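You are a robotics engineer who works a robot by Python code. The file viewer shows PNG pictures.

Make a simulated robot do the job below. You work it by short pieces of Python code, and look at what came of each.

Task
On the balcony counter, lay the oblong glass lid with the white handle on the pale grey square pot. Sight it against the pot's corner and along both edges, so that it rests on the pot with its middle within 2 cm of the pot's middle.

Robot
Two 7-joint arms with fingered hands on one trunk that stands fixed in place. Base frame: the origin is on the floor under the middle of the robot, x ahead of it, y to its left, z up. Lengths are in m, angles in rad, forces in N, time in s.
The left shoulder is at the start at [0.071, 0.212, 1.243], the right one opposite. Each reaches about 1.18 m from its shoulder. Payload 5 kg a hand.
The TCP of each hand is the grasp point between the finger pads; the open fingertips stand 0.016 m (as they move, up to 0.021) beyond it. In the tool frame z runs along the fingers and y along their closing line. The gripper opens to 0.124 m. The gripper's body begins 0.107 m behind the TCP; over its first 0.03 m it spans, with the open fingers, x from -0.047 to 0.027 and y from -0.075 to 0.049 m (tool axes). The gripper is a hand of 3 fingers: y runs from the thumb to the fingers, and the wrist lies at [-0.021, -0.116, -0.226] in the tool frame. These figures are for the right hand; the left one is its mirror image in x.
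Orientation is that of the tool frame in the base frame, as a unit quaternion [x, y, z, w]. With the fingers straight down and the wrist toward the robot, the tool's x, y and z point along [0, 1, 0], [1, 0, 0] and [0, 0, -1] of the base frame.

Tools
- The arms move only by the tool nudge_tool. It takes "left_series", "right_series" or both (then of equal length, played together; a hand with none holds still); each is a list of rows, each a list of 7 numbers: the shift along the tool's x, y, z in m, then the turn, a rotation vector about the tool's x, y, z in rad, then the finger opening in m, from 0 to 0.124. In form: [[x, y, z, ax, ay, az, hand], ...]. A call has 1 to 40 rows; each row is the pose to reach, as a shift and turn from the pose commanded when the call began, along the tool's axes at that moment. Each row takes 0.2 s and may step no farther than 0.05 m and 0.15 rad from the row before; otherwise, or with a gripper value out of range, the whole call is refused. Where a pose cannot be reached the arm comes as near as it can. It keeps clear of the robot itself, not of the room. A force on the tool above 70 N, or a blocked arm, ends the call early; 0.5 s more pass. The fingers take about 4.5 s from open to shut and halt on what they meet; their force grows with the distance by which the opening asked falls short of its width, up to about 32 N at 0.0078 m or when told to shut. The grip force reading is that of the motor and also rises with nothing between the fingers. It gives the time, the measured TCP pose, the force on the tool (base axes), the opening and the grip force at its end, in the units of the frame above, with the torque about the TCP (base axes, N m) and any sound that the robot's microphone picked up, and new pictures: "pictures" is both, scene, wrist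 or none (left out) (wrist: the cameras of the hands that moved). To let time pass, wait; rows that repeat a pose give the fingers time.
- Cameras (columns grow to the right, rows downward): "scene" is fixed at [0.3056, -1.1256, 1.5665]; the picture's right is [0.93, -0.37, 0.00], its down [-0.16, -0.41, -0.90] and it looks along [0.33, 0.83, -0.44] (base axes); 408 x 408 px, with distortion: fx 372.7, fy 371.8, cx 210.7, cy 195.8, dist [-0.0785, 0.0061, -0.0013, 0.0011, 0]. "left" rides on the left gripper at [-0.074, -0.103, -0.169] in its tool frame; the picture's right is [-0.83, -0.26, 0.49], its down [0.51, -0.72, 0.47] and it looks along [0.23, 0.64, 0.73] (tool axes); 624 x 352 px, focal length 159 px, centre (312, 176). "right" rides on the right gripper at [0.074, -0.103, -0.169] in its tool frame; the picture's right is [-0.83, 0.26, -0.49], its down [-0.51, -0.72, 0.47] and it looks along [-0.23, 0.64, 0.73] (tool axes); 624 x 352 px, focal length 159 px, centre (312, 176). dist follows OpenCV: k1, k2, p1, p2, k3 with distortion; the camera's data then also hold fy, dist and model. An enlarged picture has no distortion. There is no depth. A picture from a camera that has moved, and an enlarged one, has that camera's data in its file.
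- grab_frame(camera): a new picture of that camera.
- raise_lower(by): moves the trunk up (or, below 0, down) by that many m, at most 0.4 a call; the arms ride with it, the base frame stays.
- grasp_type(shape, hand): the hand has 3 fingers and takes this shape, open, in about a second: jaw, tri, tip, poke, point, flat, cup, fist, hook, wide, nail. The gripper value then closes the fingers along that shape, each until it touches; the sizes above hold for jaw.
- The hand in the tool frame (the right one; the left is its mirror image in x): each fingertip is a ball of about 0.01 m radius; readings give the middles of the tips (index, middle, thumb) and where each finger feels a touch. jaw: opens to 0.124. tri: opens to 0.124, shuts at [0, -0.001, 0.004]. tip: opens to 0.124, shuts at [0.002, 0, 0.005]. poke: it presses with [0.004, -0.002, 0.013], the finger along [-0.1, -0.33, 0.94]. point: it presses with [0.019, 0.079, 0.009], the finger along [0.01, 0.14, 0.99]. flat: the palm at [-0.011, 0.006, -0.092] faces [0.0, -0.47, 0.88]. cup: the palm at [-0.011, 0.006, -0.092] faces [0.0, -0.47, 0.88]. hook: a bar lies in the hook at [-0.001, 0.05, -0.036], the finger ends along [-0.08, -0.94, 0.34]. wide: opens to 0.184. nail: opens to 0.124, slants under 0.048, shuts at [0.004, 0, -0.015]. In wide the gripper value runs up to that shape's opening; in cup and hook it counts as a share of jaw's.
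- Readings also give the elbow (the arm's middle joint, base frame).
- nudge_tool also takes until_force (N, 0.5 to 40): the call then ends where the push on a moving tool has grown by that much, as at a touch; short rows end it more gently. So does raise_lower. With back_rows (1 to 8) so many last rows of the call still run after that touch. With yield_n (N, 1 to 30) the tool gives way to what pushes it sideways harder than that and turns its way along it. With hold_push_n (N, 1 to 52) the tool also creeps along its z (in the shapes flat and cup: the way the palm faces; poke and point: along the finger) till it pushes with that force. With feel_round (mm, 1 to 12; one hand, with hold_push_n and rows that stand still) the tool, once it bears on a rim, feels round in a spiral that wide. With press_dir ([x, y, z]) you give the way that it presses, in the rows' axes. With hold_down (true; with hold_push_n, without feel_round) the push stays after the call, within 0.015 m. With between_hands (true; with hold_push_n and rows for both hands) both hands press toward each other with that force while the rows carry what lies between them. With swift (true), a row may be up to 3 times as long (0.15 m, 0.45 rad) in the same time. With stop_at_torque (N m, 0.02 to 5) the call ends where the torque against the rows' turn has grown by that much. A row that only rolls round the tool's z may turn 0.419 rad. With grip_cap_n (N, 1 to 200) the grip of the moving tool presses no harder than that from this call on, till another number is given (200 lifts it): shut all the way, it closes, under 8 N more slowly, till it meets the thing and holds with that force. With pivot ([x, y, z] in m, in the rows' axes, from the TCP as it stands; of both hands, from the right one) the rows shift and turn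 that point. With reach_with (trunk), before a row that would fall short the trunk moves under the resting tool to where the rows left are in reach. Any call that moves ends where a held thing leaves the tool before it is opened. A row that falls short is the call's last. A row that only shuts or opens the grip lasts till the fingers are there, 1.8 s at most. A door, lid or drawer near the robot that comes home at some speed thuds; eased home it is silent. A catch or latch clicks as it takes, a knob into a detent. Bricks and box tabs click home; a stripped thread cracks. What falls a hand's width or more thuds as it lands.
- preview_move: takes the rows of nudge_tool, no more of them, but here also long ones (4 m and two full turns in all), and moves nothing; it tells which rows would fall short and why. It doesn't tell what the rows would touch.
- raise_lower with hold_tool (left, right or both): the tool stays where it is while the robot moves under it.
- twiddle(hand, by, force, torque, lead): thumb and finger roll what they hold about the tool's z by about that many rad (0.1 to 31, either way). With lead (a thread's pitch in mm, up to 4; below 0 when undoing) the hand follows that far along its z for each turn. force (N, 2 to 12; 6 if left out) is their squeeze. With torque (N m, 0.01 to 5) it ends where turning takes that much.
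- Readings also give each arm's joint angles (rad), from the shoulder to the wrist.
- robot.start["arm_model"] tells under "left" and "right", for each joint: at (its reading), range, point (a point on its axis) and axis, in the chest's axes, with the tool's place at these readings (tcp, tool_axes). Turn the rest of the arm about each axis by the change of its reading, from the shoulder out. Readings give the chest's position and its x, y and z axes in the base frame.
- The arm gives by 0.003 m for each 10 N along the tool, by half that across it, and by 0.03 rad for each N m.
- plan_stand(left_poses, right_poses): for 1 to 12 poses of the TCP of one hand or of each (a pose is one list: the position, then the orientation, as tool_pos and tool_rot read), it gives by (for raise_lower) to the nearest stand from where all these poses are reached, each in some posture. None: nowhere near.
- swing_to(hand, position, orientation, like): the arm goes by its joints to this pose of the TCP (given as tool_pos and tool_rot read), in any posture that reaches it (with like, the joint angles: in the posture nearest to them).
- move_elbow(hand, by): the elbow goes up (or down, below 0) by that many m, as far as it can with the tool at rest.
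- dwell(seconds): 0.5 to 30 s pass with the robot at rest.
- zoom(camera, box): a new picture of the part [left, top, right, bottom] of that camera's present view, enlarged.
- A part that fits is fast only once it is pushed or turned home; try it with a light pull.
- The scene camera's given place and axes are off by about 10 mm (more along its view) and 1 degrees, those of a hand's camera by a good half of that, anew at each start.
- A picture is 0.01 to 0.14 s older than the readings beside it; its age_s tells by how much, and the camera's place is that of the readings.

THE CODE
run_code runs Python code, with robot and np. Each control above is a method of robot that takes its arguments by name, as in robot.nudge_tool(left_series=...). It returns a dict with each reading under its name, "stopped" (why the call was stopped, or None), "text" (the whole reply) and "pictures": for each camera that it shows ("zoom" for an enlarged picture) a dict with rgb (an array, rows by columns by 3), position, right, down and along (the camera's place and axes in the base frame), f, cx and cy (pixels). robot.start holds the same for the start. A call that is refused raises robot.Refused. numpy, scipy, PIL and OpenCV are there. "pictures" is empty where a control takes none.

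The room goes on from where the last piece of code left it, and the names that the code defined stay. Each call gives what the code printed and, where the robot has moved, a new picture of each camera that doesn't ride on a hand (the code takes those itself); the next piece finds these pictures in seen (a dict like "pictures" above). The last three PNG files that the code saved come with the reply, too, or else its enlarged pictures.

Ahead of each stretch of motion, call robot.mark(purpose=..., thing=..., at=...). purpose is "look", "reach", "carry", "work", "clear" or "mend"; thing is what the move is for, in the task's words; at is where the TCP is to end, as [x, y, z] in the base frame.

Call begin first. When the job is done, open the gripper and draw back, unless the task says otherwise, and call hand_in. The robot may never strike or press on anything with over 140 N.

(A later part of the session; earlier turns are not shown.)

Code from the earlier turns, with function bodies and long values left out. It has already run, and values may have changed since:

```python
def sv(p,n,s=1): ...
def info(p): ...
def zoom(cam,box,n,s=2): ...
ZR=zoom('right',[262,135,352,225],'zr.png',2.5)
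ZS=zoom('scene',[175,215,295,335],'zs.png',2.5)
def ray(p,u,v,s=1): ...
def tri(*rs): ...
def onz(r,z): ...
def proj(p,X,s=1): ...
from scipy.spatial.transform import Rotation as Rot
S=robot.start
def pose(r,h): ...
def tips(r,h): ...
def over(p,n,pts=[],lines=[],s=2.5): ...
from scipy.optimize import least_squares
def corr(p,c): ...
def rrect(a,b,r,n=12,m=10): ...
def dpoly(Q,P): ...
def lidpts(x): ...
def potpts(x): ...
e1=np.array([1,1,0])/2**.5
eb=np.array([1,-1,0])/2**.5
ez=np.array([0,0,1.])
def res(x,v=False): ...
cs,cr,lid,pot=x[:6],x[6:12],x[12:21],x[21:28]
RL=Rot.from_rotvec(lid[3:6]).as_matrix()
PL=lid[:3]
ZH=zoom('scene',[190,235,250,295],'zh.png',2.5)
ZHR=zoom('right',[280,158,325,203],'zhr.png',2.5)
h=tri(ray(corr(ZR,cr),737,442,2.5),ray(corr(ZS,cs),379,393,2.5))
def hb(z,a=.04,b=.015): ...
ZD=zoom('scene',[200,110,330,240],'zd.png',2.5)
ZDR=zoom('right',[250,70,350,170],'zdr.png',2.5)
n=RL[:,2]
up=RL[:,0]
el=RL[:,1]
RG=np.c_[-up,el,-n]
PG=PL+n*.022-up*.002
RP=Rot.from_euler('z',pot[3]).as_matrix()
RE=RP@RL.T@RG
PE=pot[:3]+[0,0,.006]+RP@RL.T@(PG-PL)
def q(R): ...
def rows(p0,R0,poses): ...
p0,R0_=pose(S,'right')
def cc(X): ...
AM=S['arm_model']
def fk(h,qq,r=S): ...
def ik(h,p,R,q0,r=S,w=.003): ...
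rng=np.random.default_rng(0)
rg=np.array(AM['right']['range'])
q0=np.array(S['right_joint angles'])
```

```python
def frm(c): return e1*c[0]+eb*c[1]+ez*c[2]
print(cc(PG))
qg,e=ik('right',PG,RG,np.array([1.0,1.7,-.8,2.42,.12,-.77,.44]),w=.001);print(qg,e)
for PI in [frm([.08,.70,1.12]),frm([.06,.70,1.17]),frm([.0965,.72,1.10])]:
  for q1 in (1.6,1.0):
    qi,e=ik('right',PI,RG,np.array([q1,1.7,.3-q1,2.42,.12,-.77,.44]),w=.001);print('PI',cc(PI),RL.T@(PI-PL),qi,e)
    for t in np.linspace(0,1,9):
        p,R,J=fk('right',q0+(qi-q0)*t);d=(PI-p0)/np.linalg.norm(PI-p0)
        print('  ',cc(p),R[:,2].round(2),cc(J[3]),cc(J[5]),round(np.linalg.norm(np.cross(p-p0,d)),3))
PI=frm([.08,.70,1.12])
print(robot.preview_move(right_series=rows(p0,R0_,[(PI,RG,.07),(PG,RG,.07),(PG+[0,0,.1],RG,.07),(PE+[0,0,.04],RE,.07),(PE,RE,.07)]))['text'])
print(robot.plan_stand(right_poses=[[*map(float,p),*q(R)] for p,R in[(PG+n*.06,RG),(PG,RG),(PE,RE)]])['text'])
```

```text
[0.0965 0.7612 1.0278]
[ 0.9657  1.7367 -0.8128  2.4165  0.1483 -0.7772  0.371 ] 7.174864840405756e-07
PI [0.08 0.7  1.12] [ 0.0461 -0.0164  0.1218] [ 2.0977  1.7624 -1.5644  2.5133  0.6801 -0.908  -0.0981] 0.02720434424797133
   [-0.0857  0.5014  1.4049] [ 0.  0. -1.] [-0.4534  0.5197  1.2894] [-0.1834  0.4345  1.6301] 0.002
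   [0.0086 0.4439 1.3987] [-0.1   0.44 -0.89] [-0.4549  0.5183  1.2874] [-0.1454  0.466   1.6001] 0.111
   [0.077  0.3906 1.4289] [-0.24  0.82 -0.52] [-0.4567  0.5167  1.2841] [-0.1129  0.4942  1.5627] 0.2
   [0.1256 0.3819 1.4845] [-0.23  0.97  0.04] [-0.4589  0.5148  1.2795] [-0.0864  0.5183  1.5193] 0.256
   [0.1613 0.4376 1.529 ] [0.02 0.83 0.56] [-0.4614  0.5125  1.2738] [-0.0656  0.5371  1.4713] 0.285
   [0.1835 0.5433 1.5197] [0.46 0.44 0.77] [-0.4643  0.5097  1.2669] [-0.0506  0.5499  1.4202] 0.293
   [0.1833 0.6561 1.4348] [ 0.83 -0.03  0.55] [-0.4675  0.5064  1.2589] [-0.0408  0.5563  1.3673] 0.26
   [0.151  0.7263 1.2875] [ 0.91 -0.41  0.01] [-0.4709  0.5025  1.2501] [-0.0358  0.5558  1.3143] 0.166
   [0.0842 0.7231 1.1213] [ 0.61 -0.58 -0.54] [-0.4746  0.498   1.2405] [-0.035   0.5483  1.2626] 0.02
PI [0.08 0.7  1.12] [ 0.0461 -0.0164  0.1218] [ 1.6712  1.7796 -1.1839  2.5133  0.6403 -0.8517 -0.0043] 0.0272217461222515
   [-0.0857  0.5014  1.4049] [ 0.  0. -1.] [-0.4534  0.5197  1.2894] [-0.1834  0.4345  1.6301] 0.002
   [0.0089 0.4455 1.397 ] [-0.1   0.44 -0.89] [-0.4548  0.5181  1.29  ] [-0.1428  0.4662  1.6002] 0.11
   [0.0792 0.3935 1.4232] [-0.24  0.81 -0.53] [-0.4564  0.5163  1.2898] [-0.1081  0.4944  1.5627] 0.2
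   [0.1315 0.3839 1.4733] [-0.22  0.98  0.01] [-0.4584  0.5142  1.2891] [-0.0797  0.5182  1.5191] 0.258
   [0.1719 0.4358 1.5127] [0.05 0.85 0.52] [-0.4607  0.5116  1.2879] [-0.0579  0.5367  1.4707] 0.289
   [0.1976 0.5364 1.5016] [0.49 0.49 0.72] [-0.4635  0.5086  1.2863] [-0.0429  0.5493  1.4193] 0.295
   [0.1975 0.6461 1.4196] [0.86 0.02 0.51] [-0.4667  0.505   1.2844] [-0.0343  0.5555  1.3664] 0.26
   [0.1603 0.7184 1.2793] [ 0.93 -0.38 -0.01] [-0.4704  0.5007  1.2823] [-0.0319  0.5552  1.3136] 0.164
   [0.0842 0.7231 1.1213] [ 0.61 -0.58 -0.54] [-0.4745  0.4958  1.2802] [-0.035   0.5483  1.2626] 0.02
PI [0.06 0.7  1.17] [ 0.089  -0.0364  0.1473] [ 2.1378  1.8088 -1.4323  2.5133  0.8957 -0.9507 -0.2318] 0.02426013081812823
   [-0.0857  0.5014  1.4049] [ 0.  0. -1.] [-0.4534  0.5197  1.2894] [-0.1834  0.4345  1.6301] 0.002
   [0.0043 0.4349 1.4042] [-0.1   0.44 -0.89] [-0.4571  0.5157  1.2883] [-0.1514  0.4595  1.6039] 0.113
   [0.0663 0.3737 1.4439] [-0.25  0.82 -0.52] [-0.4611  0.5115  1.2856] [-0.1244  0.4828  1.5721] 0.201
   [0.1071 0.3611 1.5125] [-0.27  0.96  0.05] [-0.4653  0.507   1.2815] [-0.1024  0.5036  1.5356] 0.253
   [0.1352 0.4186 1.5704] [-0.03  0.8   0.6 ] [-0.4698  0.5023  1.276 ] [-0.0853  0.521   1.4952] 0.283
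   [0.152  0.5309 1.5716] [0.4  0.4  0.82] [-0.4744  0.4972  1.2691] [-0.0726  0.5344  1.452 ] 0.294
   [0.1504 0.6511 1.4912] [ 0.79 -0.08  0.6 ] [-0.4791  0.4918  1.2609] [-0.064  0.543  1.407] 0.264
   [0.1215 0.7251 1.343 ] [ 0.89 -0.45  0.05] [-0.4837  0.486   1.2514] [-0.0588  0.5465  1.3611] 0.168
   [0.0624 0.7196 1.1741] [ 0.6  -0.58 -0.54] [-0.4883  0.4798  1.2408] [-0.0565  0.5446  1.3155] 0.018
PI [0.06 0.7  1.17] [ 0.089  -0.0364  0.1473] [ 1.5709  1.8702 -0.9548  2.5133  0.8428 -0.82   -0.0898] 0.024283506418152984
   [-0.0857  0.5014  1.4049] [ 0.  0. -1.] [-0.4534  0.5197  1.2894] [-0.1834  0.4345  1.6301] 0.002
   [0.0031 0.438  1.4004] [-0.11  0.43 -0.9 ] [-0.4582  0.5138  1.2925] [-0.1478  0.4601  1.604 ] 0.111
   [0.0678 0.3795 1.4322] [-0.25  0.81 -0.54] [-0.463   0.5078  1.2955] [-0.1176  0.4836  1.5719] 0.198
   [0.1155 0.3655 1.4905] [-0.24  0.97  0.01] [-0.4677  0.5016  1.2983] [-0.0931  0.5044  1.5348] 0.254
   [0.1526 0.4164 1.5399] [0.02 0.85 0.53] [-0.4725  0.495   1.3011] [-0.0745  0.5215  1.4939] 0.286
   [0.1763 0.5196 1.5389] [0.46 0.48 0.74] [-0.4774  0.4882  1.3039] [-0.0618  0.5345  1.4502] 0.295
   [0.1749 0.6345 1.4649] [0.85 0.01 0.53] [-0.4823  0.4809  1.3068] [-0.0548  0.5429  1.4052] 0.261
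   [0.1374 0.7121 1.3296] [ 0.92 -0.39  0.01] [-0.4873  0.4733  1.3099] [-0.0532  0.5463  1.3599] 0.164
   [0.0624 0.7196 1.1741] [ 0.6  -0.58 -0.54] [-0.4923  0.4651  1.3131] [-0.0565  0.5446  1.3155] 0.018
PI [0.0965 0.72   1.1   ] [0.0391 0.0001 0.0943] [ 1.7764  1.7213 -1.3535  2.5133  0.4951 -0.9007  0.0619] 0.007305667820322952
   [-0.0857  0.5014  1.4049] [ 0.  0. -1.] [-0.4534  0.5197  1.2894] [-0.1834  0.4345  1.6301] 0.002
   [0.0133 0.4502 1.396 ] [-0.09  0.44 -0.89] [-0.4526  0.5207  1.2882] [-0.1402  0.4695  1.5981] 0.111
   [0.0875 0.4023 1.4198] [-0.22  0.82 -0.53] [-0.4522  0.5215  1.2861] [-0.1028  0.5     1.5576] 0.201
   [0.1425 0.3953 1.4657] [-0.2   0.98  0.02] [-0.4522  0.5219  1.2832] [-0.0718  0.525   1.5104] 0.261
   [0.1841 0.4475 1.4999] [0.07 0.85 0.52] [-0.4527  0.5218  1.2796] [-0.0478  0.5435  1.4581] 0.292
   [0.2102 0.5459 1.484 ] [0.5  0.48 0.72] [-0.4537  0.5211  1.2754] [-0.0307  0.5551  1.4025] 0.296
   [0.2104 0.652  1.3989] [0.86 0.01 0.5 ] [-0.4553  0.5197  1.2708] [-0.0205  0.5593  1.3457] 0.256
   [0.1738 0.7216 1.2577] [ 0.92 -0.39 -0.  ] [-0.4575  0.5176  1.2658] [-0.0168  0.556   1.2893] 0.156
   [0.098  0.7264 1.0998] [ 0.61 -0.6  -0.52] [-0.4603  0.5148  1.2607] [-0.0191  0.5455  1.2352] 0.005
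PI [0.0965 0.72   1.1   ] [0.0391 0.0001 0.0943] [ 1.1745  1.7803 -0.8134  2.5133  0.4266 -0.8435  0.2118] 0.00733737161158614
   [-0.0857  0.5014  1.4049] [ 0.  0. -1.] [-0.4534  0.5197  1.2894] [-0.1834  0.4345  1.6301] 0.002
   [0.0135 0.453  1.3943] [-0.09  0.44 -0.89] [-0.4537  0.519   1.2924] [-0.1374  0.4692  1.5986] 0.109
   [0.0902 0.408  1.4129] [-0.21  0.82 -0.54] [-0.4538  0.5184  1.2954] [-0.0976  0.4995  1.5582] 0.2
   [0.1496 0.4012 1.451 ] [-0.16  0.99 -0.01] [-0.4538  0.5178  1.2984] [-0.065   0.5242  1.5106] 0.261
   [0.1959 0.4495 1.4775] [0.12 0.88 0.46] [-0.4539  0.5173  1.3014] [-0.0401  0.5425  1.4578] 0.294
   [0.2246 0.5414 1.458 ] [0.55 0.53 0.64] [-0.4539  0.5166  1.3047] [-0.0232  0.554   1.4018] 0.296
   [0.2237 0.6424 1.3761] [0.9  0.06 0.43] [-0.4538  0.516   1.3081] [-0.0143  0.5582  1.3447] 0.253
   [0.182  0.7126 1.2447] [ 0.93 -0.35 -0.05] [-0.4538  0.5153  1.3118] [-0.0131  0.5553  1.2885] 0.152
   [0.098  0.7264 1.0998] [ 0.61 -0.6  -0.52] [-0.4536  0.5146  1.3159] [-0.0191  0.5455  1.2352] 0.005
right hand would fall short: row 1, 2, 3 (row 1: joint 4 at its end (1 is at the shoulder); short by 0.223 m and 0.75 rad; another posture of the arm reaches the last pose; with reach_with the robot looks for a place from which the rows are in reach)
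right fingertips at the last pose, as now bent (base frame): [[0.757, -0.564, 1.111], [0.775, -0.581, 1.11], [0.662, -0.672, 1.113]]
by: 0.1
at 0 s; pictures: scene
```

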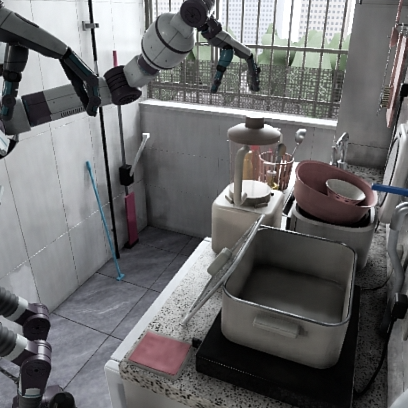

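```python
def tilt(a): return Rot.from_rotvec(el*a).as_matrix()@RG
print(tilt(.3)[:,2],RG[:,2])
for d,u,a in[(.04,0,0),(.045,.02,0),(.05,.02,.15),(.05,.02,.25),(.04,.0,.2)]:
    print(d,u,a,ik('right',PG+n*d+up*u,tilt(a),qg,w=.001))
PPRE=PG+n*.05+up*.015;RPRE=tilt(.25)
qp,_=ik('right',PPRE,RPRE,qg,w=.001)
N=14
def cost(v):
    Q=np.r_[[q0],v.reshape(N,7)];F=[fk('right',a) for a in Q];P=np.array([f[0] for f in F]);Rr=Rot.from_matrix([f[1] for f in F])
    W=(Rr[1:]*Rr[:-1].inv()).as_rotvec();E=np.array([f[2][3] for f in F])
    return np.r_[np.diff(P,axis=0).ravel(),.2*W.ravel(),.08*np.diff(Q,axis=0).ravel(),.5*np.diff(E,axis=0).ravel(),10*(P[-1]-PPRE),3*(Rr[-1]*Rot.from_matrix(RPRE).inv()).as_rotvec()]
lo=np.tile(rg[:,0]+.08,N);hi=np.tile(rg[:,1]-.08,N)
s=least_squares(cost,np.clip(np.linspace(q0,qp,N+1)[1:].ravel(),lo+1e-3,hi-1e-3),bounds=(lo,hi),max_nfev=25)
Q=np.r_[[q0],s.x.reshape(N,7)]
for a in Q:
    p,R,J=fk('right',a);print(a.round(2),cc(p),cc(R[:,2]).round(2),cc(J[3]).round(2))
```

```text
[ 0.4755 -0.4732 -0.7416] [ 0.6097 -0.6065 -0.5103]
0.04 0 0 (array([ 0.9808,  1.7683, -0.7928,  2.5045,  0.184 , -0.8408,  0.3767]), np.float64(6.344690787207088e-07))
0.045 0.02 0 (array([ 0.9899,  1.7892, -0.749 ,  2.4978,  0.2572, -0.8232,  0.343 ]), np.float64(1.4542526437942825e-06))
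0.05 0.02 0.15 (array([ 0.9561,  1.8257, -0.6487,  2.462 ,  0.5276, -0.7435,  0.2693]), np.float64(4.788392790253468e-06))
0.05 0.02 0.25 (array([ 0.9117,  1.8501, -0.5779,  2.4235,  0.711 , -0.688 ,  0.2051]), np.float64(7.383427157984527e-06))
0.04 0.0 0.2 (array([ 0.9447,  1.8081, -0.6724,  2.4448,  0.5407, -0.7227,  0.2698]), np.float64(4.889304735865985e-06))
[ 1.73  1.65 -0.    2.26 -1.1   1.98 -2.38] [-0.0857  0.5014  1.4049] [ 0.  0. -1.] [-0.45  0.52  1.29]
[ 1.67  1.73 -0.14  2.22 -1.07  1.91 -2.14] [-0.0634  0.5212  1.3809] [ 0.07 -0.25 -0.97] [-0.47  0.5   1.3 ]
[ 1.61  1.8  -0.27  2.17 -1.01  1.82 -1.91] [-0.0418  0.5412  1.3562] [ 0.19 -0.45 -0.87] [-0.48  0.48  1.32]
[ 1.56  1.86 -0.4   2.14 -0.93  1.71 -1.69] [-0.021  0.561  1.331] [ 0.36 -0.59 -0.72] [-0.49  0.46  1.33]
[ 1.5   1.92 -0.52  2.11 -0.84  1.58 -1.49] [-0.001   0.5807  1.3055] [ 0.55 -0.63 -0.55] [-0.5   0.45  1.35]
[ 1.45  1.97 -0.64  2.1  -0.72  1.43 -1.3 ] [0.0181 0.6002 1.2799] [ 0.73 -0.58 -0.37] [-0.5   0.43  1.36]
[ 1.4   2.02 -0.74  2.11 -0.6   1.26 -1.12] [0.0362 0.6194 1.2543] [ 0.88 -0.43 -0.2 ] [-0.5   0.42  1.37]
[ 1.35  2.05 -0.84  2.14 -0.47  1.07 -0.95] [0.053  0.6382 1.2288] [ 0.97 -0.21 -0.08] [-0.5   0.41  1.39]
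[ 1.29  2.08 -0.91  2.19 -0.33  0.86 -0.78] [0.0681 0.6562 1.2033] [ 1.    0.05 -0.01] [-0.5   0.41  1.4 ]
[ 1.24  2.09 -0.95  2.26 -0.19  0.63 -0.61] [0.0811 0.6732 1.1782] [ 0.95  0.32 -0.01] [-0.5   0.41  1.41]
[ 1.18  2.09 -0.96  2.32 -0.03  0.38 -0.45] [0.0912 0.6887 1.1537] [ 0.82  0.57 -0.08] [-0.49  0.42  1.42]
[ 1.11  2.06 -0.92  2.39  0.13  0.12 -0.28] [0.0979 0.7024 1.1301] [ 0.64  0.74 -0.2 ] [-0.48  0.44  1.42]
[ 1.04  2.02 -0.83  2.43  0.31 -0.15 -0.1 ] [0.1008 0.7141 1.1077] [ 0.42  0.83 -0.37] [-0.47  0.46  1.41]
[ 0.94  1.96 -0.7   2.43  0.49 -0.39  0.08] [0.1003 0.7241 1.0861] [ 0.2   0.81 -0.54] [-0.45  0.49  1.4 ]
[ 0.83  1.89 -0.53  2.43  0.65 -0.66  0.28] [0.0962 0.7259 1.0664] [ 0.    0.71 -0.71] [-0.44  0.51  1.38]
at 0 s; pictures: none, as the robot has not moved
```

```python
RG2=np.c_[el,up,-n];RE2=RP@RL.T@RG2;print(np.linalg.det(RG2))
qq=q0
from scipy.spatial.transform import Slerp
def interp(a,b,k):
    sl=Slerp([0,1],Rot.from_matrix([a[1],b[1]]));return [(a[0]+(b[0]-a[0])*t,sl(t).as_matrix(),a[2]+(b[2]-a[2])*t) for t in np.linspace(0,1,k+1)[1:]]
W=[(p0,R0_,.12),(PG+n*.06,RG2,.12),(PG,RG2,.12),(PE+[0,0,.04],RE2,.12),(PE,RE2,.12)]
for a,b in zip(W,W[1:]):
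    for p,R,w in interp(a,b,4):
        qq,e=ik('right',p,R,qq,w=.003);print(qq.round(2),round(e,4),cc(fk('right',qq)[2][[3,5]]).round(2).tolist())
print(robot.preview_move(right_series=rows(p0,R0_,W[1:]))['text'])
from scipy.interpolate import CubicSpline
Qs=CubicSpline(np.linspace(0,1,N+1),Q)(np.linspace(0,1,33)[1:])
path=[(*fk('right',a)[:2],.07) for a in Qs]
print(robot.preview_move(right_series=rows(p0,R0_,path+[(PG,RG,.07),(PG+n*.02+[0,0,.03],RG,.07),(PE+[0,0,.04],RE,.07),(PE,RE,.07)]))['text'])
```

```text
0.9999999999999999
[ 1.93  1.94 -0.51  2.51 -1.44  1.51 -2.34] 0.0073 [[-0.53, 0.41, 1.29], [-0.14, 0.42, 1.51]]
[ 2.02  1.8  -0.91  2.51 -1.92  1.47 -2.17] 0.0827 [[-0.49, 0.48, 1.27], [-0.08, 0.5, 1.44]]
[ 1.99  1.51 -1.47  2.51 -2.84  1.69 -1.69] 0.1079 [[-0.39, 0.58, 1.24], [0.05, 0.52, 1.26]]
[ 2.67  1.05 -2.57  2.48 -2.86  2.01 -0.96] 0.0859 [[-0.23, 0.64, 1.37], [0.12, 0.48, 1.16]]
[ 2.65  1.04 -2.57  2.45 -2.86  2.01 -0.94] 0.086 [[-0.22, 0.65, 1.37], [0.13, 0.49, 1.15]]
[ 2.62  1.02 -2.57  2.41 -2.86  2.01 -0.92] 0.0863 [[-0.21, 0.65, 1.36], [0.14, 0.5, 1.13]]
[ 2.59  1.01 -2.57  2.38 -2.86  2.01 -0.9 ] 0.0867 [[-0.2, 0.65, 1.36], [0.14, 0.51, 1.12]]
[ 2.57  0.99 -2.57  2.34 -2.86  2.01 -0.88] 0.0873 [[-0.19, 0.66, 1.36], [0.15, 0.52, 1.11]]
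[ 2.75  1.24 -2.57  2.34 -2.86  1.74 -1.16] 0.0421 [[-0.31, 0.62, 1.33], [0.1, 0.57, 1.17]]
[ 2.89  1.44 -2.5   2.24 -2.72  1.48 -1.47] 0.0 [[-0.38, 0.59, 1.29], [0.06, 0.64, 1.23]]
[ 2.96  1.41 -2.42  2.02 -2.32  1.38 -1.72] 0.0 [[-0.37, 0.59, 1.31], [0.05, 0.73, 1.31]]
[ 2.93  1.3  -2.35  1.71 -1.94  1.35 -1.98] 0.0 [[-0.34, 0.6, 1.35], [0.04, 0.83, 1.38]]
[ 2.92  1.3  -2.36  1.72 -1.95  1.34 -1.97] 0.0 [[-0.34, 0.6, 1.34], [0.04, 0.83, 1.37]]
[ 2.91  1.31 -2.37  1.72 -1.95  1.33 -1.96] 0.0 [[-0.34, 0.6, 1.34], [0.04, 0.83, 1.36]]
[ 2.9   1.31 -2.37  1.73 -1.96  1.31 -1.95] 0.0 [[-0.34, 0.6, 1.34], [0.04, 0.83, 1.35]]
[ 2.89  1.32 -2.38  1.73 -1.97  1.3  -1.94] 0.0 [[-0.34, 0.6, 1.34], [0.04, 0.83, 1.34]]
right hand would fall short: row 1, 2, 3 (row 1: joint 4 at its end (1 is at the shoulder); short by 0.342 m and 0.977 rad; another posture of the arm reaches the last pose; with reach_with the robot looks for a place from which the rows are in reach)
right fingertips at the last pose, as now bent (base frame): [[0.77, -0.664, 1.111], [0.753, -0.683, 1.11], [0.662, -0.57, 1.113]]
right hand would fall short: row 20, 21, 22, 23, 24, 25, 26, 27, 28, 33 (row 20: joint 4, 5, 7 at its end (1 is at the shoulder); short by 0.004 m and 1.239 rad; another posture of the arm reaches the last pose; with reach_with the robot looks for a place from which the rows are in reach)
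right fingertips at the last pose, as now bent (base frame): [[0.757, -0.564, 1.111], [0.775, -0.581, 1.11], [0.662, -0.672, 1.113]]
at 0 s; pictures: scene
```

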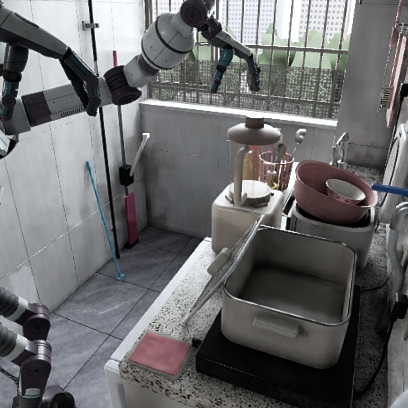

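```python
def P7(p,R): return [*map(float,p),*q(R)]
for nm,L in [('g',[(PG,RG)]),('e',[(PE,RE)]),('pre',[(PPRE,RPRE)]),('all',[(PPRE,RPRE),(PG,RG),(PG+n*.02+[0,0,.02],RG),(PE+[0,0,.04],RE),(PE,RE)]),('far',[(PG+n*.1,RG),(PG,RG),(PE+[0,0,.04],RE),(PE,RE)])]:
    r=robot.plan_stand(right_poses=[P7(*a) for a in L]);print(nm,r['text'])
print(r)
```

```text
g by: 0.0
e by: 0.0
pre by: 0.0
all by: 0.0
far by: 0.1
{'stopped': None, 'text': 'by: 0.1', 'by': 0.1, 'pictures': {}}
at 0 s; pictures: scene
```

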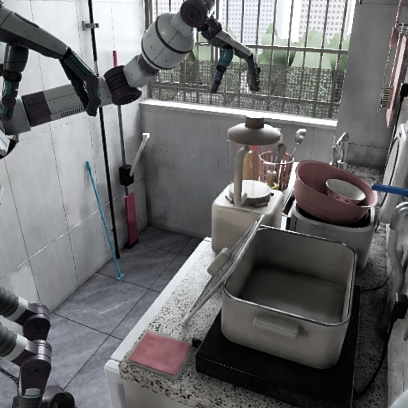

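```python
HP=np.array([[0,.08,.005],[0,-.08,.005],[0,.07,-.07],[.074,-.103,-.169],[0,0,-.1],[0,-.07,-.08]])
def seg(P,a,b):
    t=np.clip((P-a)@(b-a)/((b-a)@(b-a)),0,1);return np.linalg.norm(P-(a+t[:,None]*(b-a)),axis=1)
def clear(P):
    bh=seg(P,frm([.246,.758,1.1]),frm([.246,.758,1.26]))-.013
    bl=seg(P,frm([.356,.758,.9]),frm([.356,.758,1.27]))-.095
    l=np.linalg.norm(np.maximum(np.abs((P-PL)@RL)-[.12,.14,.006],0),axis=1)
    return bh.min(),bl.min(),l.min()
def sim(qi,k=13):
    F=[fk('right',q0+(qi-q0)*t) for t in np.linspace(0,1,k)];P=np.array([f[0] for f in F])
    H=np.concatenate([f[0]+HP@f[1].T for f in F])
    return F,P,seg(P,P[0],P[-1]).max(),clear(H)
def c2(qi):
    F,P,dev,cl=sim(qi,9)
    return np.r_[np.diff(P,axis=0).ravel(),.7*(P[-1]-PPRE),.15*Rot.from_matrix(F[-1][1]@RPRE.T).as_rotvec(),10*max(dev-.18,0),10*max(.1-min(cl),0),.03*(qi-qp)]
lo=rg[:,0]+.08;hi=rg[:,1]-.08;hi[5]=-.4
for st in [qp,qg,np.array([.2,1.2,.3,2.3,.5,-1,-.4])]:
    s=least_squares(c2,np.clip(st,lo+.01,hi-.01),bounds=(lo,hi),max_nfev=60);F,P,dev,cl=sim(s.x)
    print(s.cost,s.x,dev,cl,cc(P[-1]),cc(F[-1][1].T).round(2).tolist(),Rot.from_matrix(F[-1][1]@RPRE.T).magnitude(),cc(F[-1][2][3]));print(cc(P).round(2).tolist())
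```

```text
0.03688786586287327 [ 1.7171  2.0845 -1.4261  2.4314 -1.2564 -0.4453  2.0466] 0.17398691409874947 (np.float64(0.09767820519691531), np.float64(0.10863372877368899), np.float64(0.09767820237256256)) [0.044  0.7315 1.2304] [[0.51, -0.52, -0.69], [0.69, -0.22, 0.68], [0.51, 0.82, -0.25]] 0.8599165188305434 [-0.541   0.3717  1.3131]
[[-0.09, 0.5, 1.4], [-0.02, 0.51, 1.4], [0.03, 0.52, 1.4], [0.08, 0.54, 1.41], [0.11, 0.57, 1.41], [0.13, 0.6, 1.4], [0.14, 0.64, 1.39], [0.13, 0.67, 1.37], [0.12, 0.7, 1.35], [0.1, 0.72, 1.31], [0.09, 0.73, 1.28], [0.07, 0.73, 1.25], [0.04, 0.73, 1.23]]
0.0363858163223451 [ 1.6     2.1327 -1.3993  2.4311 -1.4962 -0.4311  1.6611] 0.17406340277136972 (np.float64(0.09697331110643691), np.float64(0.11906038210808381), np.float64(0.09855190998756755)) [0.022  0.7336 1.2137] [[0.19, -0.09, -0.98], [0.89, -0.41, 0.2], [0.42, 0.91, -0.0]] 0.8737469122964688 [-0.54    0.358   1.3448]
[[-0.09, 0.5, 1.4], [-0.02, 0.51, 1.4], [0.03, 0.53, 1.4], [0.07, 0.56, 1.4], [0.11, 0.59, 1.39], [0.12, 0.62, 1.39], [0.13, 0.65, 1.37], [0.13, 0.68, 1.36], [0.11, 0.71, 1.33], [0.09, 0.73, 1.3], [0.07, 0.74, 1.27], [0.05, 0.74, 1.24], [0.02, 0.73, 1.21]]
0.21771151367856756 [ 0.0015  0.482   0.962   2.2378  0.48   -0.4567 -1.5893] 0.22051187154719187 (np.float64(0.25788117940925254), np.float64(0.2670278028277939), np.float64(0.0893809248319342)) [-0.228   0.8659  1.1221] [[-0.24, 0.22, -0.94], [0.91, 0.39, -0.14], [-0.33, 0.9, 0.3]] 1.1341965787387147 [-0.3912  0.2581  0.868 ]
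[[-0.09, 0.5, 1.4], [-0.01, 0.47, 1.4], [0.04, 0.43, 1.41], [0.07, 0.4, 1.44], [0.08, 0.38, 1.48], [0.07, 0.4, 1.53], [0.05, 0.46, 1.56], [0.03, 0.54, 1.57], [-0.01, 0.64, 1.55], [-0.05, 0.74, 1.48], [-0.1, 0.82, 1.38], [-0.16, 0.86, 1.26], [-0.23, 0.87, 1.12]]
at 0 s; pictures: none, as the robot has not moved
```

```python
def c3(qi):
    return np.r_[c2(qi),3*min(cc(fk('right',qi)[2][3])[0]+.51,0)]
hi[5]=-.45;hi[3]=2.42
s=least_squares(c3,np.array([1.6,2.0,-1.35,2.4,-1.3,-.46,1.7]),bounds=(lo,hi),max_nfev=80);qi=s.x;F,P,dev,cl=sim(qi,25)
PI,RI=F[-1][:2]
print(s.cost,qi,dev,cl,cc(PI),cc(RI.T).round(2).tolist(),Rot.from_matrix(RI@RPRE.T).magnitude(),cc(F[-1][2][3]))
qq=qi
W=[(PI,RI,.12),(PPRE,RPRE,.06),(PG,RG,.06)]
for a,b in zip(W,W[1:]):
    for p,R,w in interp(a,b,6):
        qq,e=ik('right',p,R,qq,w=.003);print(qq.round(2),round(e,4),cc(fk('right',qq)[2][[3,5]]).round(2).tolist(),np.round(clear(p+HP@R.T),3))
```

```text
0.039216555884958273 [ 1.4854  2.1087 -1.1736  2.4123 -1.0834 -0.4605  1.7822] 0.1827102091908985 (np.float64(0.09392304926787684), np.float64(0.10342976185759137), np.float64(0.10792506241420677)) [0.0398 0.7569 1.2602] [[0.42, -0.37, -0.83], [0.81, -0.26, 0.53], [0.41, 0.89, -0.19]] 0.7816541932241092 [-0.5259  0.3779  1.3694]
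[ 1.31  2.13 -1.05  2.44 -0.9  -0.45  1.65] 0.0 [[-0.51, 0.39, 1.41], [-0.14, 0.58, 1.26]] [0.114 0.141 0.092]
[ 1.11  2.16 -0.91  2.45 -0.72 -0.46  1.55] 0.0 [[-0.48, 0.4, 1.45], [-0.12, 0.58, 1.26]] [0.101 0.129 0.084]
[ 0.9   2.2  -0.77  2.46 -0.57 -0.48  1.49] 0.0 [[-0.44, 0.42, 1.49], [-0.1, 0.58, 1.26]] [0.09  0.117 0.079]
[ 0.7   2.26 -0.63  2.46 -0.43 -0.5   1.45] 0.0 [[-0.4, 0.44, 1.53], [-0.08, 0.58, 1.25]] [0.079 0.106 0.073]
[ 0.51  2.34 -0.51  2.45 -0.31 -0.5   1.45] 0.0 [[-0.34, 0.46, 1.56], [-0.05, 0.58, 1.25]] [0.07  0.096 0.067]
[ 0.35  2.43 -0.4   2.43 -0.2  -0.49  1.46] 0.0 [[-0.27, 0.48, 1.59], [-0.02, 0.58, 1.24]] [0.071 0.087 0.061]
[ 0.32  2.41 -0.4   2.43 -0.22 -0.55  1.44] 0.0 [[-0.27, 0.49, 1.58], [-0.02, 0.58, 1.23]] [0.072 0.086 0.053]
[ 0.29  2.39 -0.4   2.43 -0.24 -0.61  1.42] 0.0 [[-0.27, 0.5, 1.57], [-0.02, 0.58, 1.22]] [0.074 0.085 0.044]
[ 0.26  2.37 -0.39  2.43 -0.26 -0.67  1.4 ] 0.0 [[-0.27, 0.51, 1.56], [-0.02, 0.58, 1.2]] [0.077 0.085 0.036]
[ 0.22  2.35 -0.38  2.43 -0.29 -0.73  1.37] 0.0 [[-0.27, 0.53, 1.55], [-0.02, 0.58, 1.19]] [0.081 0.085 0.028]
[ 0.19  2.33 -0.37  2.42 -0.31 -0.79  1.35] 0.0 [[-0.26, 0.54, 1.54], [-0.02, 0.58, 1.18]] [0.085 0.084 0.019]
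[ 0.15  2.31 -0.36  2.42 -0.33 -0.85  1.32] 0.0 [[-0.26, 0.55, 1.53], [-0.02, 0.58, 1.16]] [0.089 0.085 0.011]
at 0 s; pictures: none, as the robot has not moved
```

```python
robot.mark(purpose='reach',thing='oblong glass lid with the white handle',at=PG.round(4).tolist())
try:
    r=robot.swing_to(hand='right',position=PI.tolist(),orientation=q(RI),like=qi.tolist());print(r['text'])
    W1=robot.grab_frame(camera='right')['pictures']['right'];over(corr(W1,cr),'w.png',[],[lidpts(lid),potpts(pot),hb(.018)],2.5)
except robot.Refused as e: print('REF',e)
```

```text
clock: 6.2
left_tool_pos: [0.8291, -0.0785, 1.3501]
left_tool_rot: [0.706, 0.708, 0.0, 0.001]
left_ft_force: [-0.4, 0.2, 0.4]
left_wrist_torque: [0.01, 0.04, 0.01]
left_gripper_width: 0.1235
left_grasp_force: 0.0
left_shape: jaw
left_fingertips: [[-0.0091, 0.071, 0.0039], [0.0158, 0.0712, 0.0047], [0.0005, -0.0725, 0.0021]]
left_joint angles: [2.157, 0.164, -0.97, 1.318, 0.913, -1.857, 0.894]
left_elbow: [0.5422, 0.2607, 1.3151]
right_tool_pos: [0.5634, -0.5064, 1.2594]
right_tool_rot: [0.343, 0.69, 0.07, 0.633]
right_ft_force: [0.7, 0.1, -0.1]
right_wrist_torque: [0.02, -0.01, -0.04]
right_gripper_width: 0.1237
right_grasp_force: 0.1
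right_shape: jaw
right_fingertips: [[0.0094, 0.071, 0.0039], [-0.016, 0.0717, 0.0051], [-0.0002, -0.0725, 0.0027]]
right_joint angles: [1.517, 2.098, -1.19, 2.41, -1.073, -0.442, 1.768]
right_elbow: [-0.106, -0.6434, 1.3584]
trunk travel left (down, up): [-0.437, 0.126]
chest position: [0.0542, 0.0005, 1.2528]
chest axes: [[0.8923, 0.0, -0.4515], [0.0, 1.0, 0.0], [0.4515, 0.0, 0.8923]]
at 6 s; pictures: scene, w.png
```

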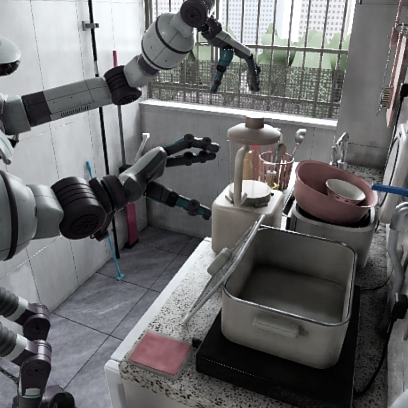

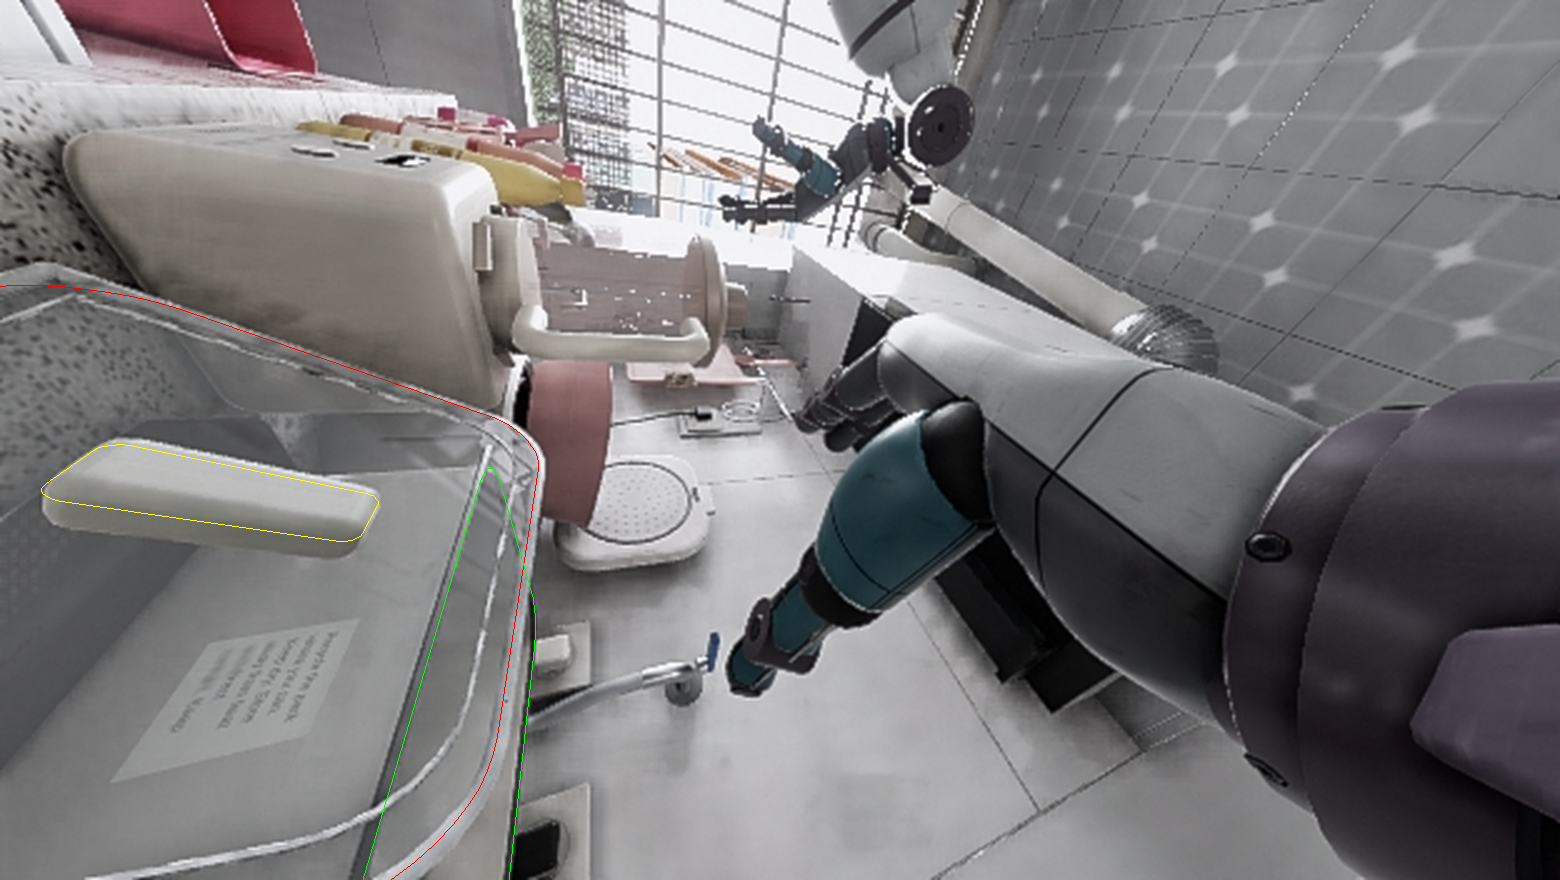

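```python
ZW1=robot.zoom(camera='right',box=[0,90,260,352])['pictures']['zoom'];r1=r
ZT1=robot.zoom(camera='scene',box=[150,130,250,230])['pictures']['zoom']
def bez(ctrl,k,ease=True):
    out=[]
    for t in np.linspace(0,1,k+1)[1:]:
        if ease: t=.35*t+.65*(3*t*t-2*t**3)
        c=list(ctrl)
        while len(c)>1:
            c=[(a[0]+(b[0]-a[0])*t,Slerp([0,1],Rot.from_matrix([a[1],b[1]]))(min(t,1)).as_matrix(),a[2]+(b[2]-a[2])*t) for a,b in zip(c,c[1:])]
        out.append(c[0])
    return out
pc,Rc=PI,RI
PPRE=PG+n*.03
path=bez([(pc,Rc,.12),(PG+n*.08+up*.02,tilt(.3),.07),(PPRE,RG,.056)],14)
rw=rows(pc,Rc,path)
pv=robot.preview_move(right_series=rw+rows(pc,Rc,[(PG,RG,.056),(PG+n*.015+[0,0,.02]-e1*.03,RG,.056),(PE+[0,0,.04],RE,.056),(PE,RE,.056)]));print(pv['text'])
if 'short' not in pv['text']:
    r=robot.nudge_tool(right_series=rw,pictures='wrist');pc,Rc=path[-1][:2]
    def rep(r): print({k:v for k,v in r.items() if k.startswith('right') or k in('stopped','clock')},[l for l in r['text'].split('\n') if not l.startswith(('left','right','chest','trunk','clock'))])
    rep(r);p,R=pose(r,'right');print(RL.T@(p-PL),Rot.from_matrix(Rc.T@R).as_rotvec())
    ZW2=zoom('right',[200,120,380,300],'w.png');over(corr(ZW2,cr),'w.png',[tips(r,'right')],[lidpts(lid),potpts(pot),hb(.018)],2.5)
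    ZT2=zoom('scene',[175,225,255,305],'s.png');over(corr(ZT2,cs),'s.png',[tips(r,'right')],[lidpts(lid),potpts(pot),hb(.018)],2.5);r2=r
```

```text
every row is in reach
right fingertips at the last pose, as now bent (base frame): [[0.756, -0.565, 1.11], [0.775, -0.582, 1.109], [0.662, -0.673, 1.112]]
{'stopped': None, 'clock': 9.5, 'right_tool_pos': [0.5878, -0.4524, 1.0423], 'right_tool_rot': [0.33, 0.804, -0.189, 0.456], 'right_ft_force': [-0.6, 0.2, 0.7], 'right_wrist_torque': [0.02, 0.01, -0.02], 'right_gripper_width': 0.0553, 'right_grasp_force': 0.0, 'right_shape': 'jaw', 'right_fingertips': [[0.0086, 0.0381, 0.0047], [-0.0151, 0.0374, 0.0051], [-0.0004, -0.0371, 0.0043]], 'right_joint angles': [0.244, 2.251, -0.368, 2.48, -0.237, -0.841, 1.18], 'right_elbow': [0.1667, -0.5887, 1.5192], "right joints allow a turn about the tool's z of": [0.349, -0.698]} []
[-0.0026 -0.0007  0.0515] [-0.0004  0.0022 -0.0034]
({'position': array([ 0.3853, -0.3979,  1.0654]), 'right': array([0.1874, 0.1857, 0.9645]), 'down': array([-0.0367, -0.9799,  0.1957]), 'along': array([ 0.9816, -0.0721, -0.1769]), 'f': 311.5, 'cx': 355.0, 'cy': 109.5, 'age_s': 0.108}, (352, 624, 3))
({'position': array([ 0.3056, -1.1256,  1.5665]), 'right': array([ 0.928 , -0.3726,  0.    ]), 'down': array([-0.1646, -0.4098, -0.8972]), 'along': array([ 0.3343,  0.8326, -0.4416]), 'f': 1872.7, 'cx': 182.5, 'cy': -147.3, 'age_s': 0.128}, (408, 408, 3))
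at 9 s; pictures: scene, w.png, s.png
```

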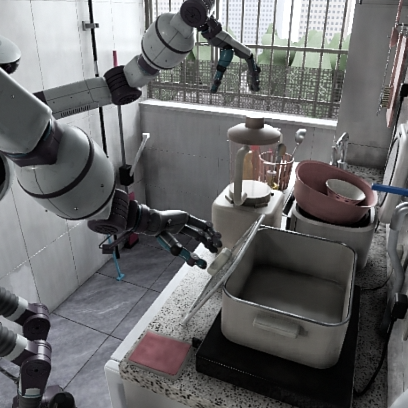

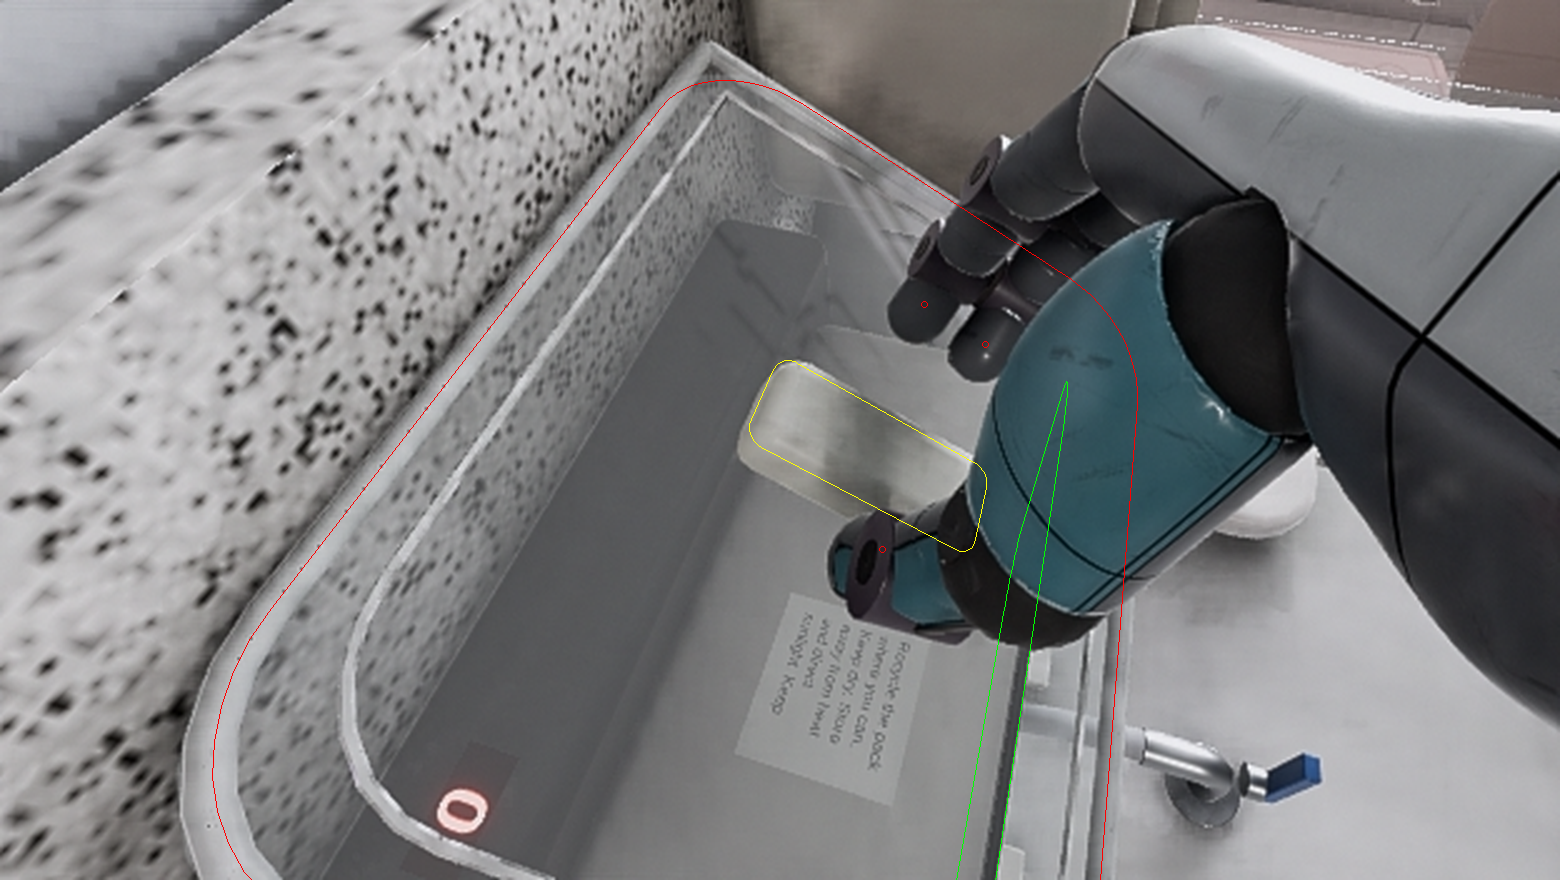

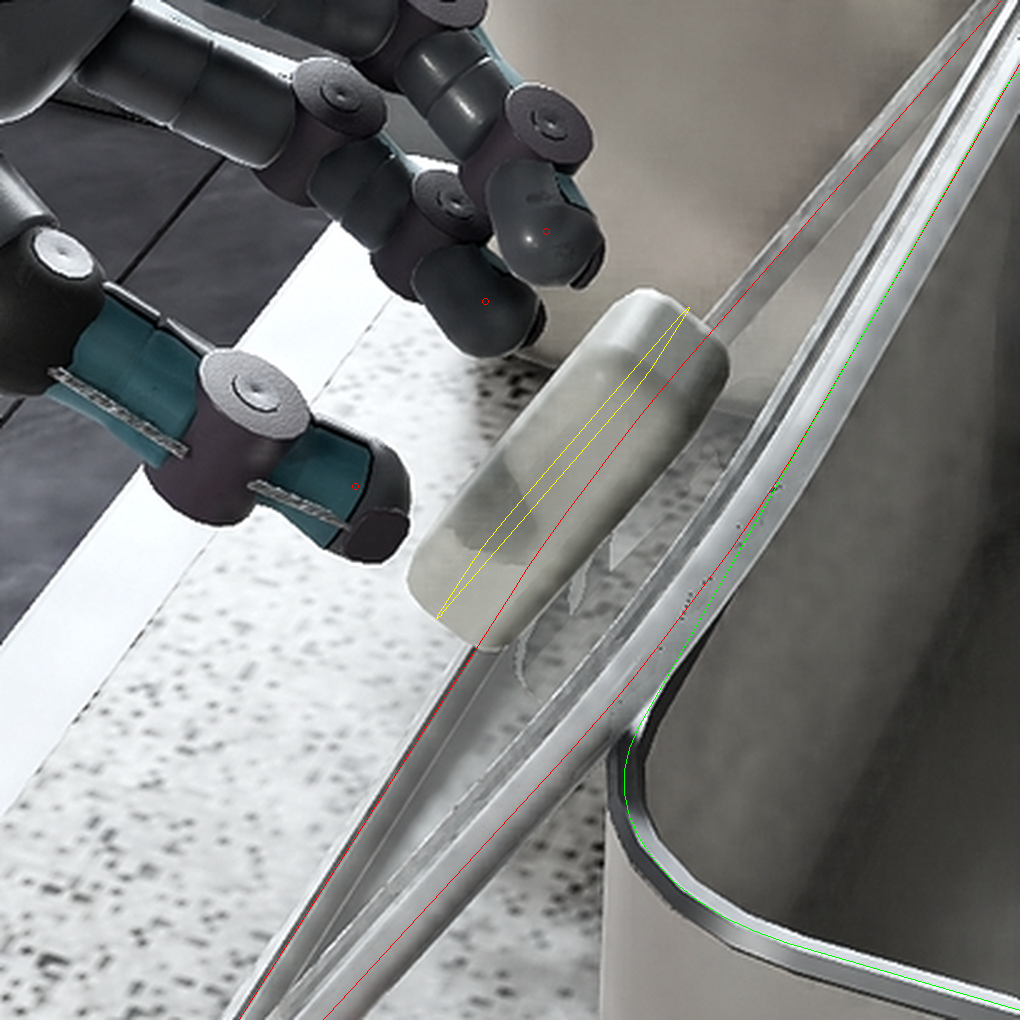

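```python
r=robot.nudge_tool(right_series=[[0,0,z,0,0,0,.056] for z in(.01,.02,.03)],until_force=4);rep(r)
if not r['stopped']:
    pc,Rc=PG,RG
    r=robot.nudge_tool(right_series=[[0,0,0,0,0,0,0.0]],pictures='wrist');rep(r)
p,R=pose(r,'right');print(RL.T@(p-PL),(tips(r,'right')-PL)@RL)
ZW3=zoom('right',[200,120,380,300],'w.png');over(corr(ZW3,cr),'w.png',[tips(r,'right')],[lidpts(lid),potpts(pot),hb(.018)],2.5)
ZT3=zoom('scene',[175,215,295,335],'s.png');over(corr(ZT3,cs),'s.png',[tips(r,'right')],[lidpts(lid),potpts(pot),hb(.018)],2.5);r3=r
```

```text
{'stopped': None, 'clock': 11.0, 'right_tool_pos': [0.6049, -0.4705, 1.0276], 'right_tool_rot': [0.331, 0.804, -0.188, 0.456], 'right_ft_force': [-0.7, 0.5, 0.3], 'right_wrist_torque': [0.0, 0.01, 0.0], 'right_gripper_width': 0.0552, 'right_grasp_force': 0.0, 'right_shape': 'jaw', 'right_fingertips': [[0.0086, 0.0381, 0.0047], [-0.0151, 0.0374, 0.0051], [-0.0004, -0.0395, 0.0043]], 'right_joint angles': [0.202, 2.217, -0.354, 2.416, -0.267, -0.812, 1.182], 'right_elbow': [0.1753, -0.5994, 1.5031], "right joints allow a turn about the tool's z of": [5.061, -0.698]} []
{'stopped': None, 'clock': 13.1, 'right_tool_pos': [0.6046, -0.471, 1.0278], 'right_tool_rot': [0.33, 0.805, -0.189, 0.456], 'right_ft_force': [-0.2, -1.4, 0.2], 'right_mean force': [0.05, 0.01, 0.01], 'right_wrist_torque': [0.02, -0.05, 0.0], 'right_gripper_width': 0.0258, 'right_grasp_force': 32.0, 'right_shape': 'jaw', 'right_fingertips': [[0.0075, 0.0232, 0.0051], [-0.016, 0.0233, 0.0049], [0.0003, -0.0226, 0.0027]], 'right_touch': [[0.0087, 0.0159, 0.0051], [-0.0164, 0.0155, 0.0045], [-0.0008, -0.0161, 0.0029]], 'right_joint angles': [0.204, 2.217, -0.356, 2.414, -0.269, -0.81, 1.182], 'right_elbow': [0.1753, -0.5994, 1.5031], "right joints allow a turn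 about the tool's z of": [5.061, -0.698]} []
[-0.0023 -0.002   0.0226] [[-0.0099  0.0211  0.0175]
 [ 0.0136  0.0213  0.0177]
 [-0.0025 -0.0246  0.0199]]
({'position': array([ 0.403 , -0.4157,  1.0509]), 'right': array([0.1869, 0.1869, 0.9645]), 'down': array([-0.0351, -0.9799,  0.1966]), 'along': array([ 0.9817, -0.0706, -0.1766]), 'f': 311.5, 'cx': 355.0, 'cy': 109.5, 'age_s': 0.101}, (352, 624, 3))
({'position': array([ 0.3056, -1.1256,  1.5665]), 'right': array([ 0.928 , -0.3726,  0.    ]), 'down': array([-0.1646, -0.4098, -0.8972]), 'along': array([ 0.3343,  0.8326, -0.4416]), 'f': 1240.3, 'cx': 121.8, 'cy': -64.1, 'age_s': 0.12}, (408, 408, 3))
at 13 s; pictures: scene, w.png, s.png
```

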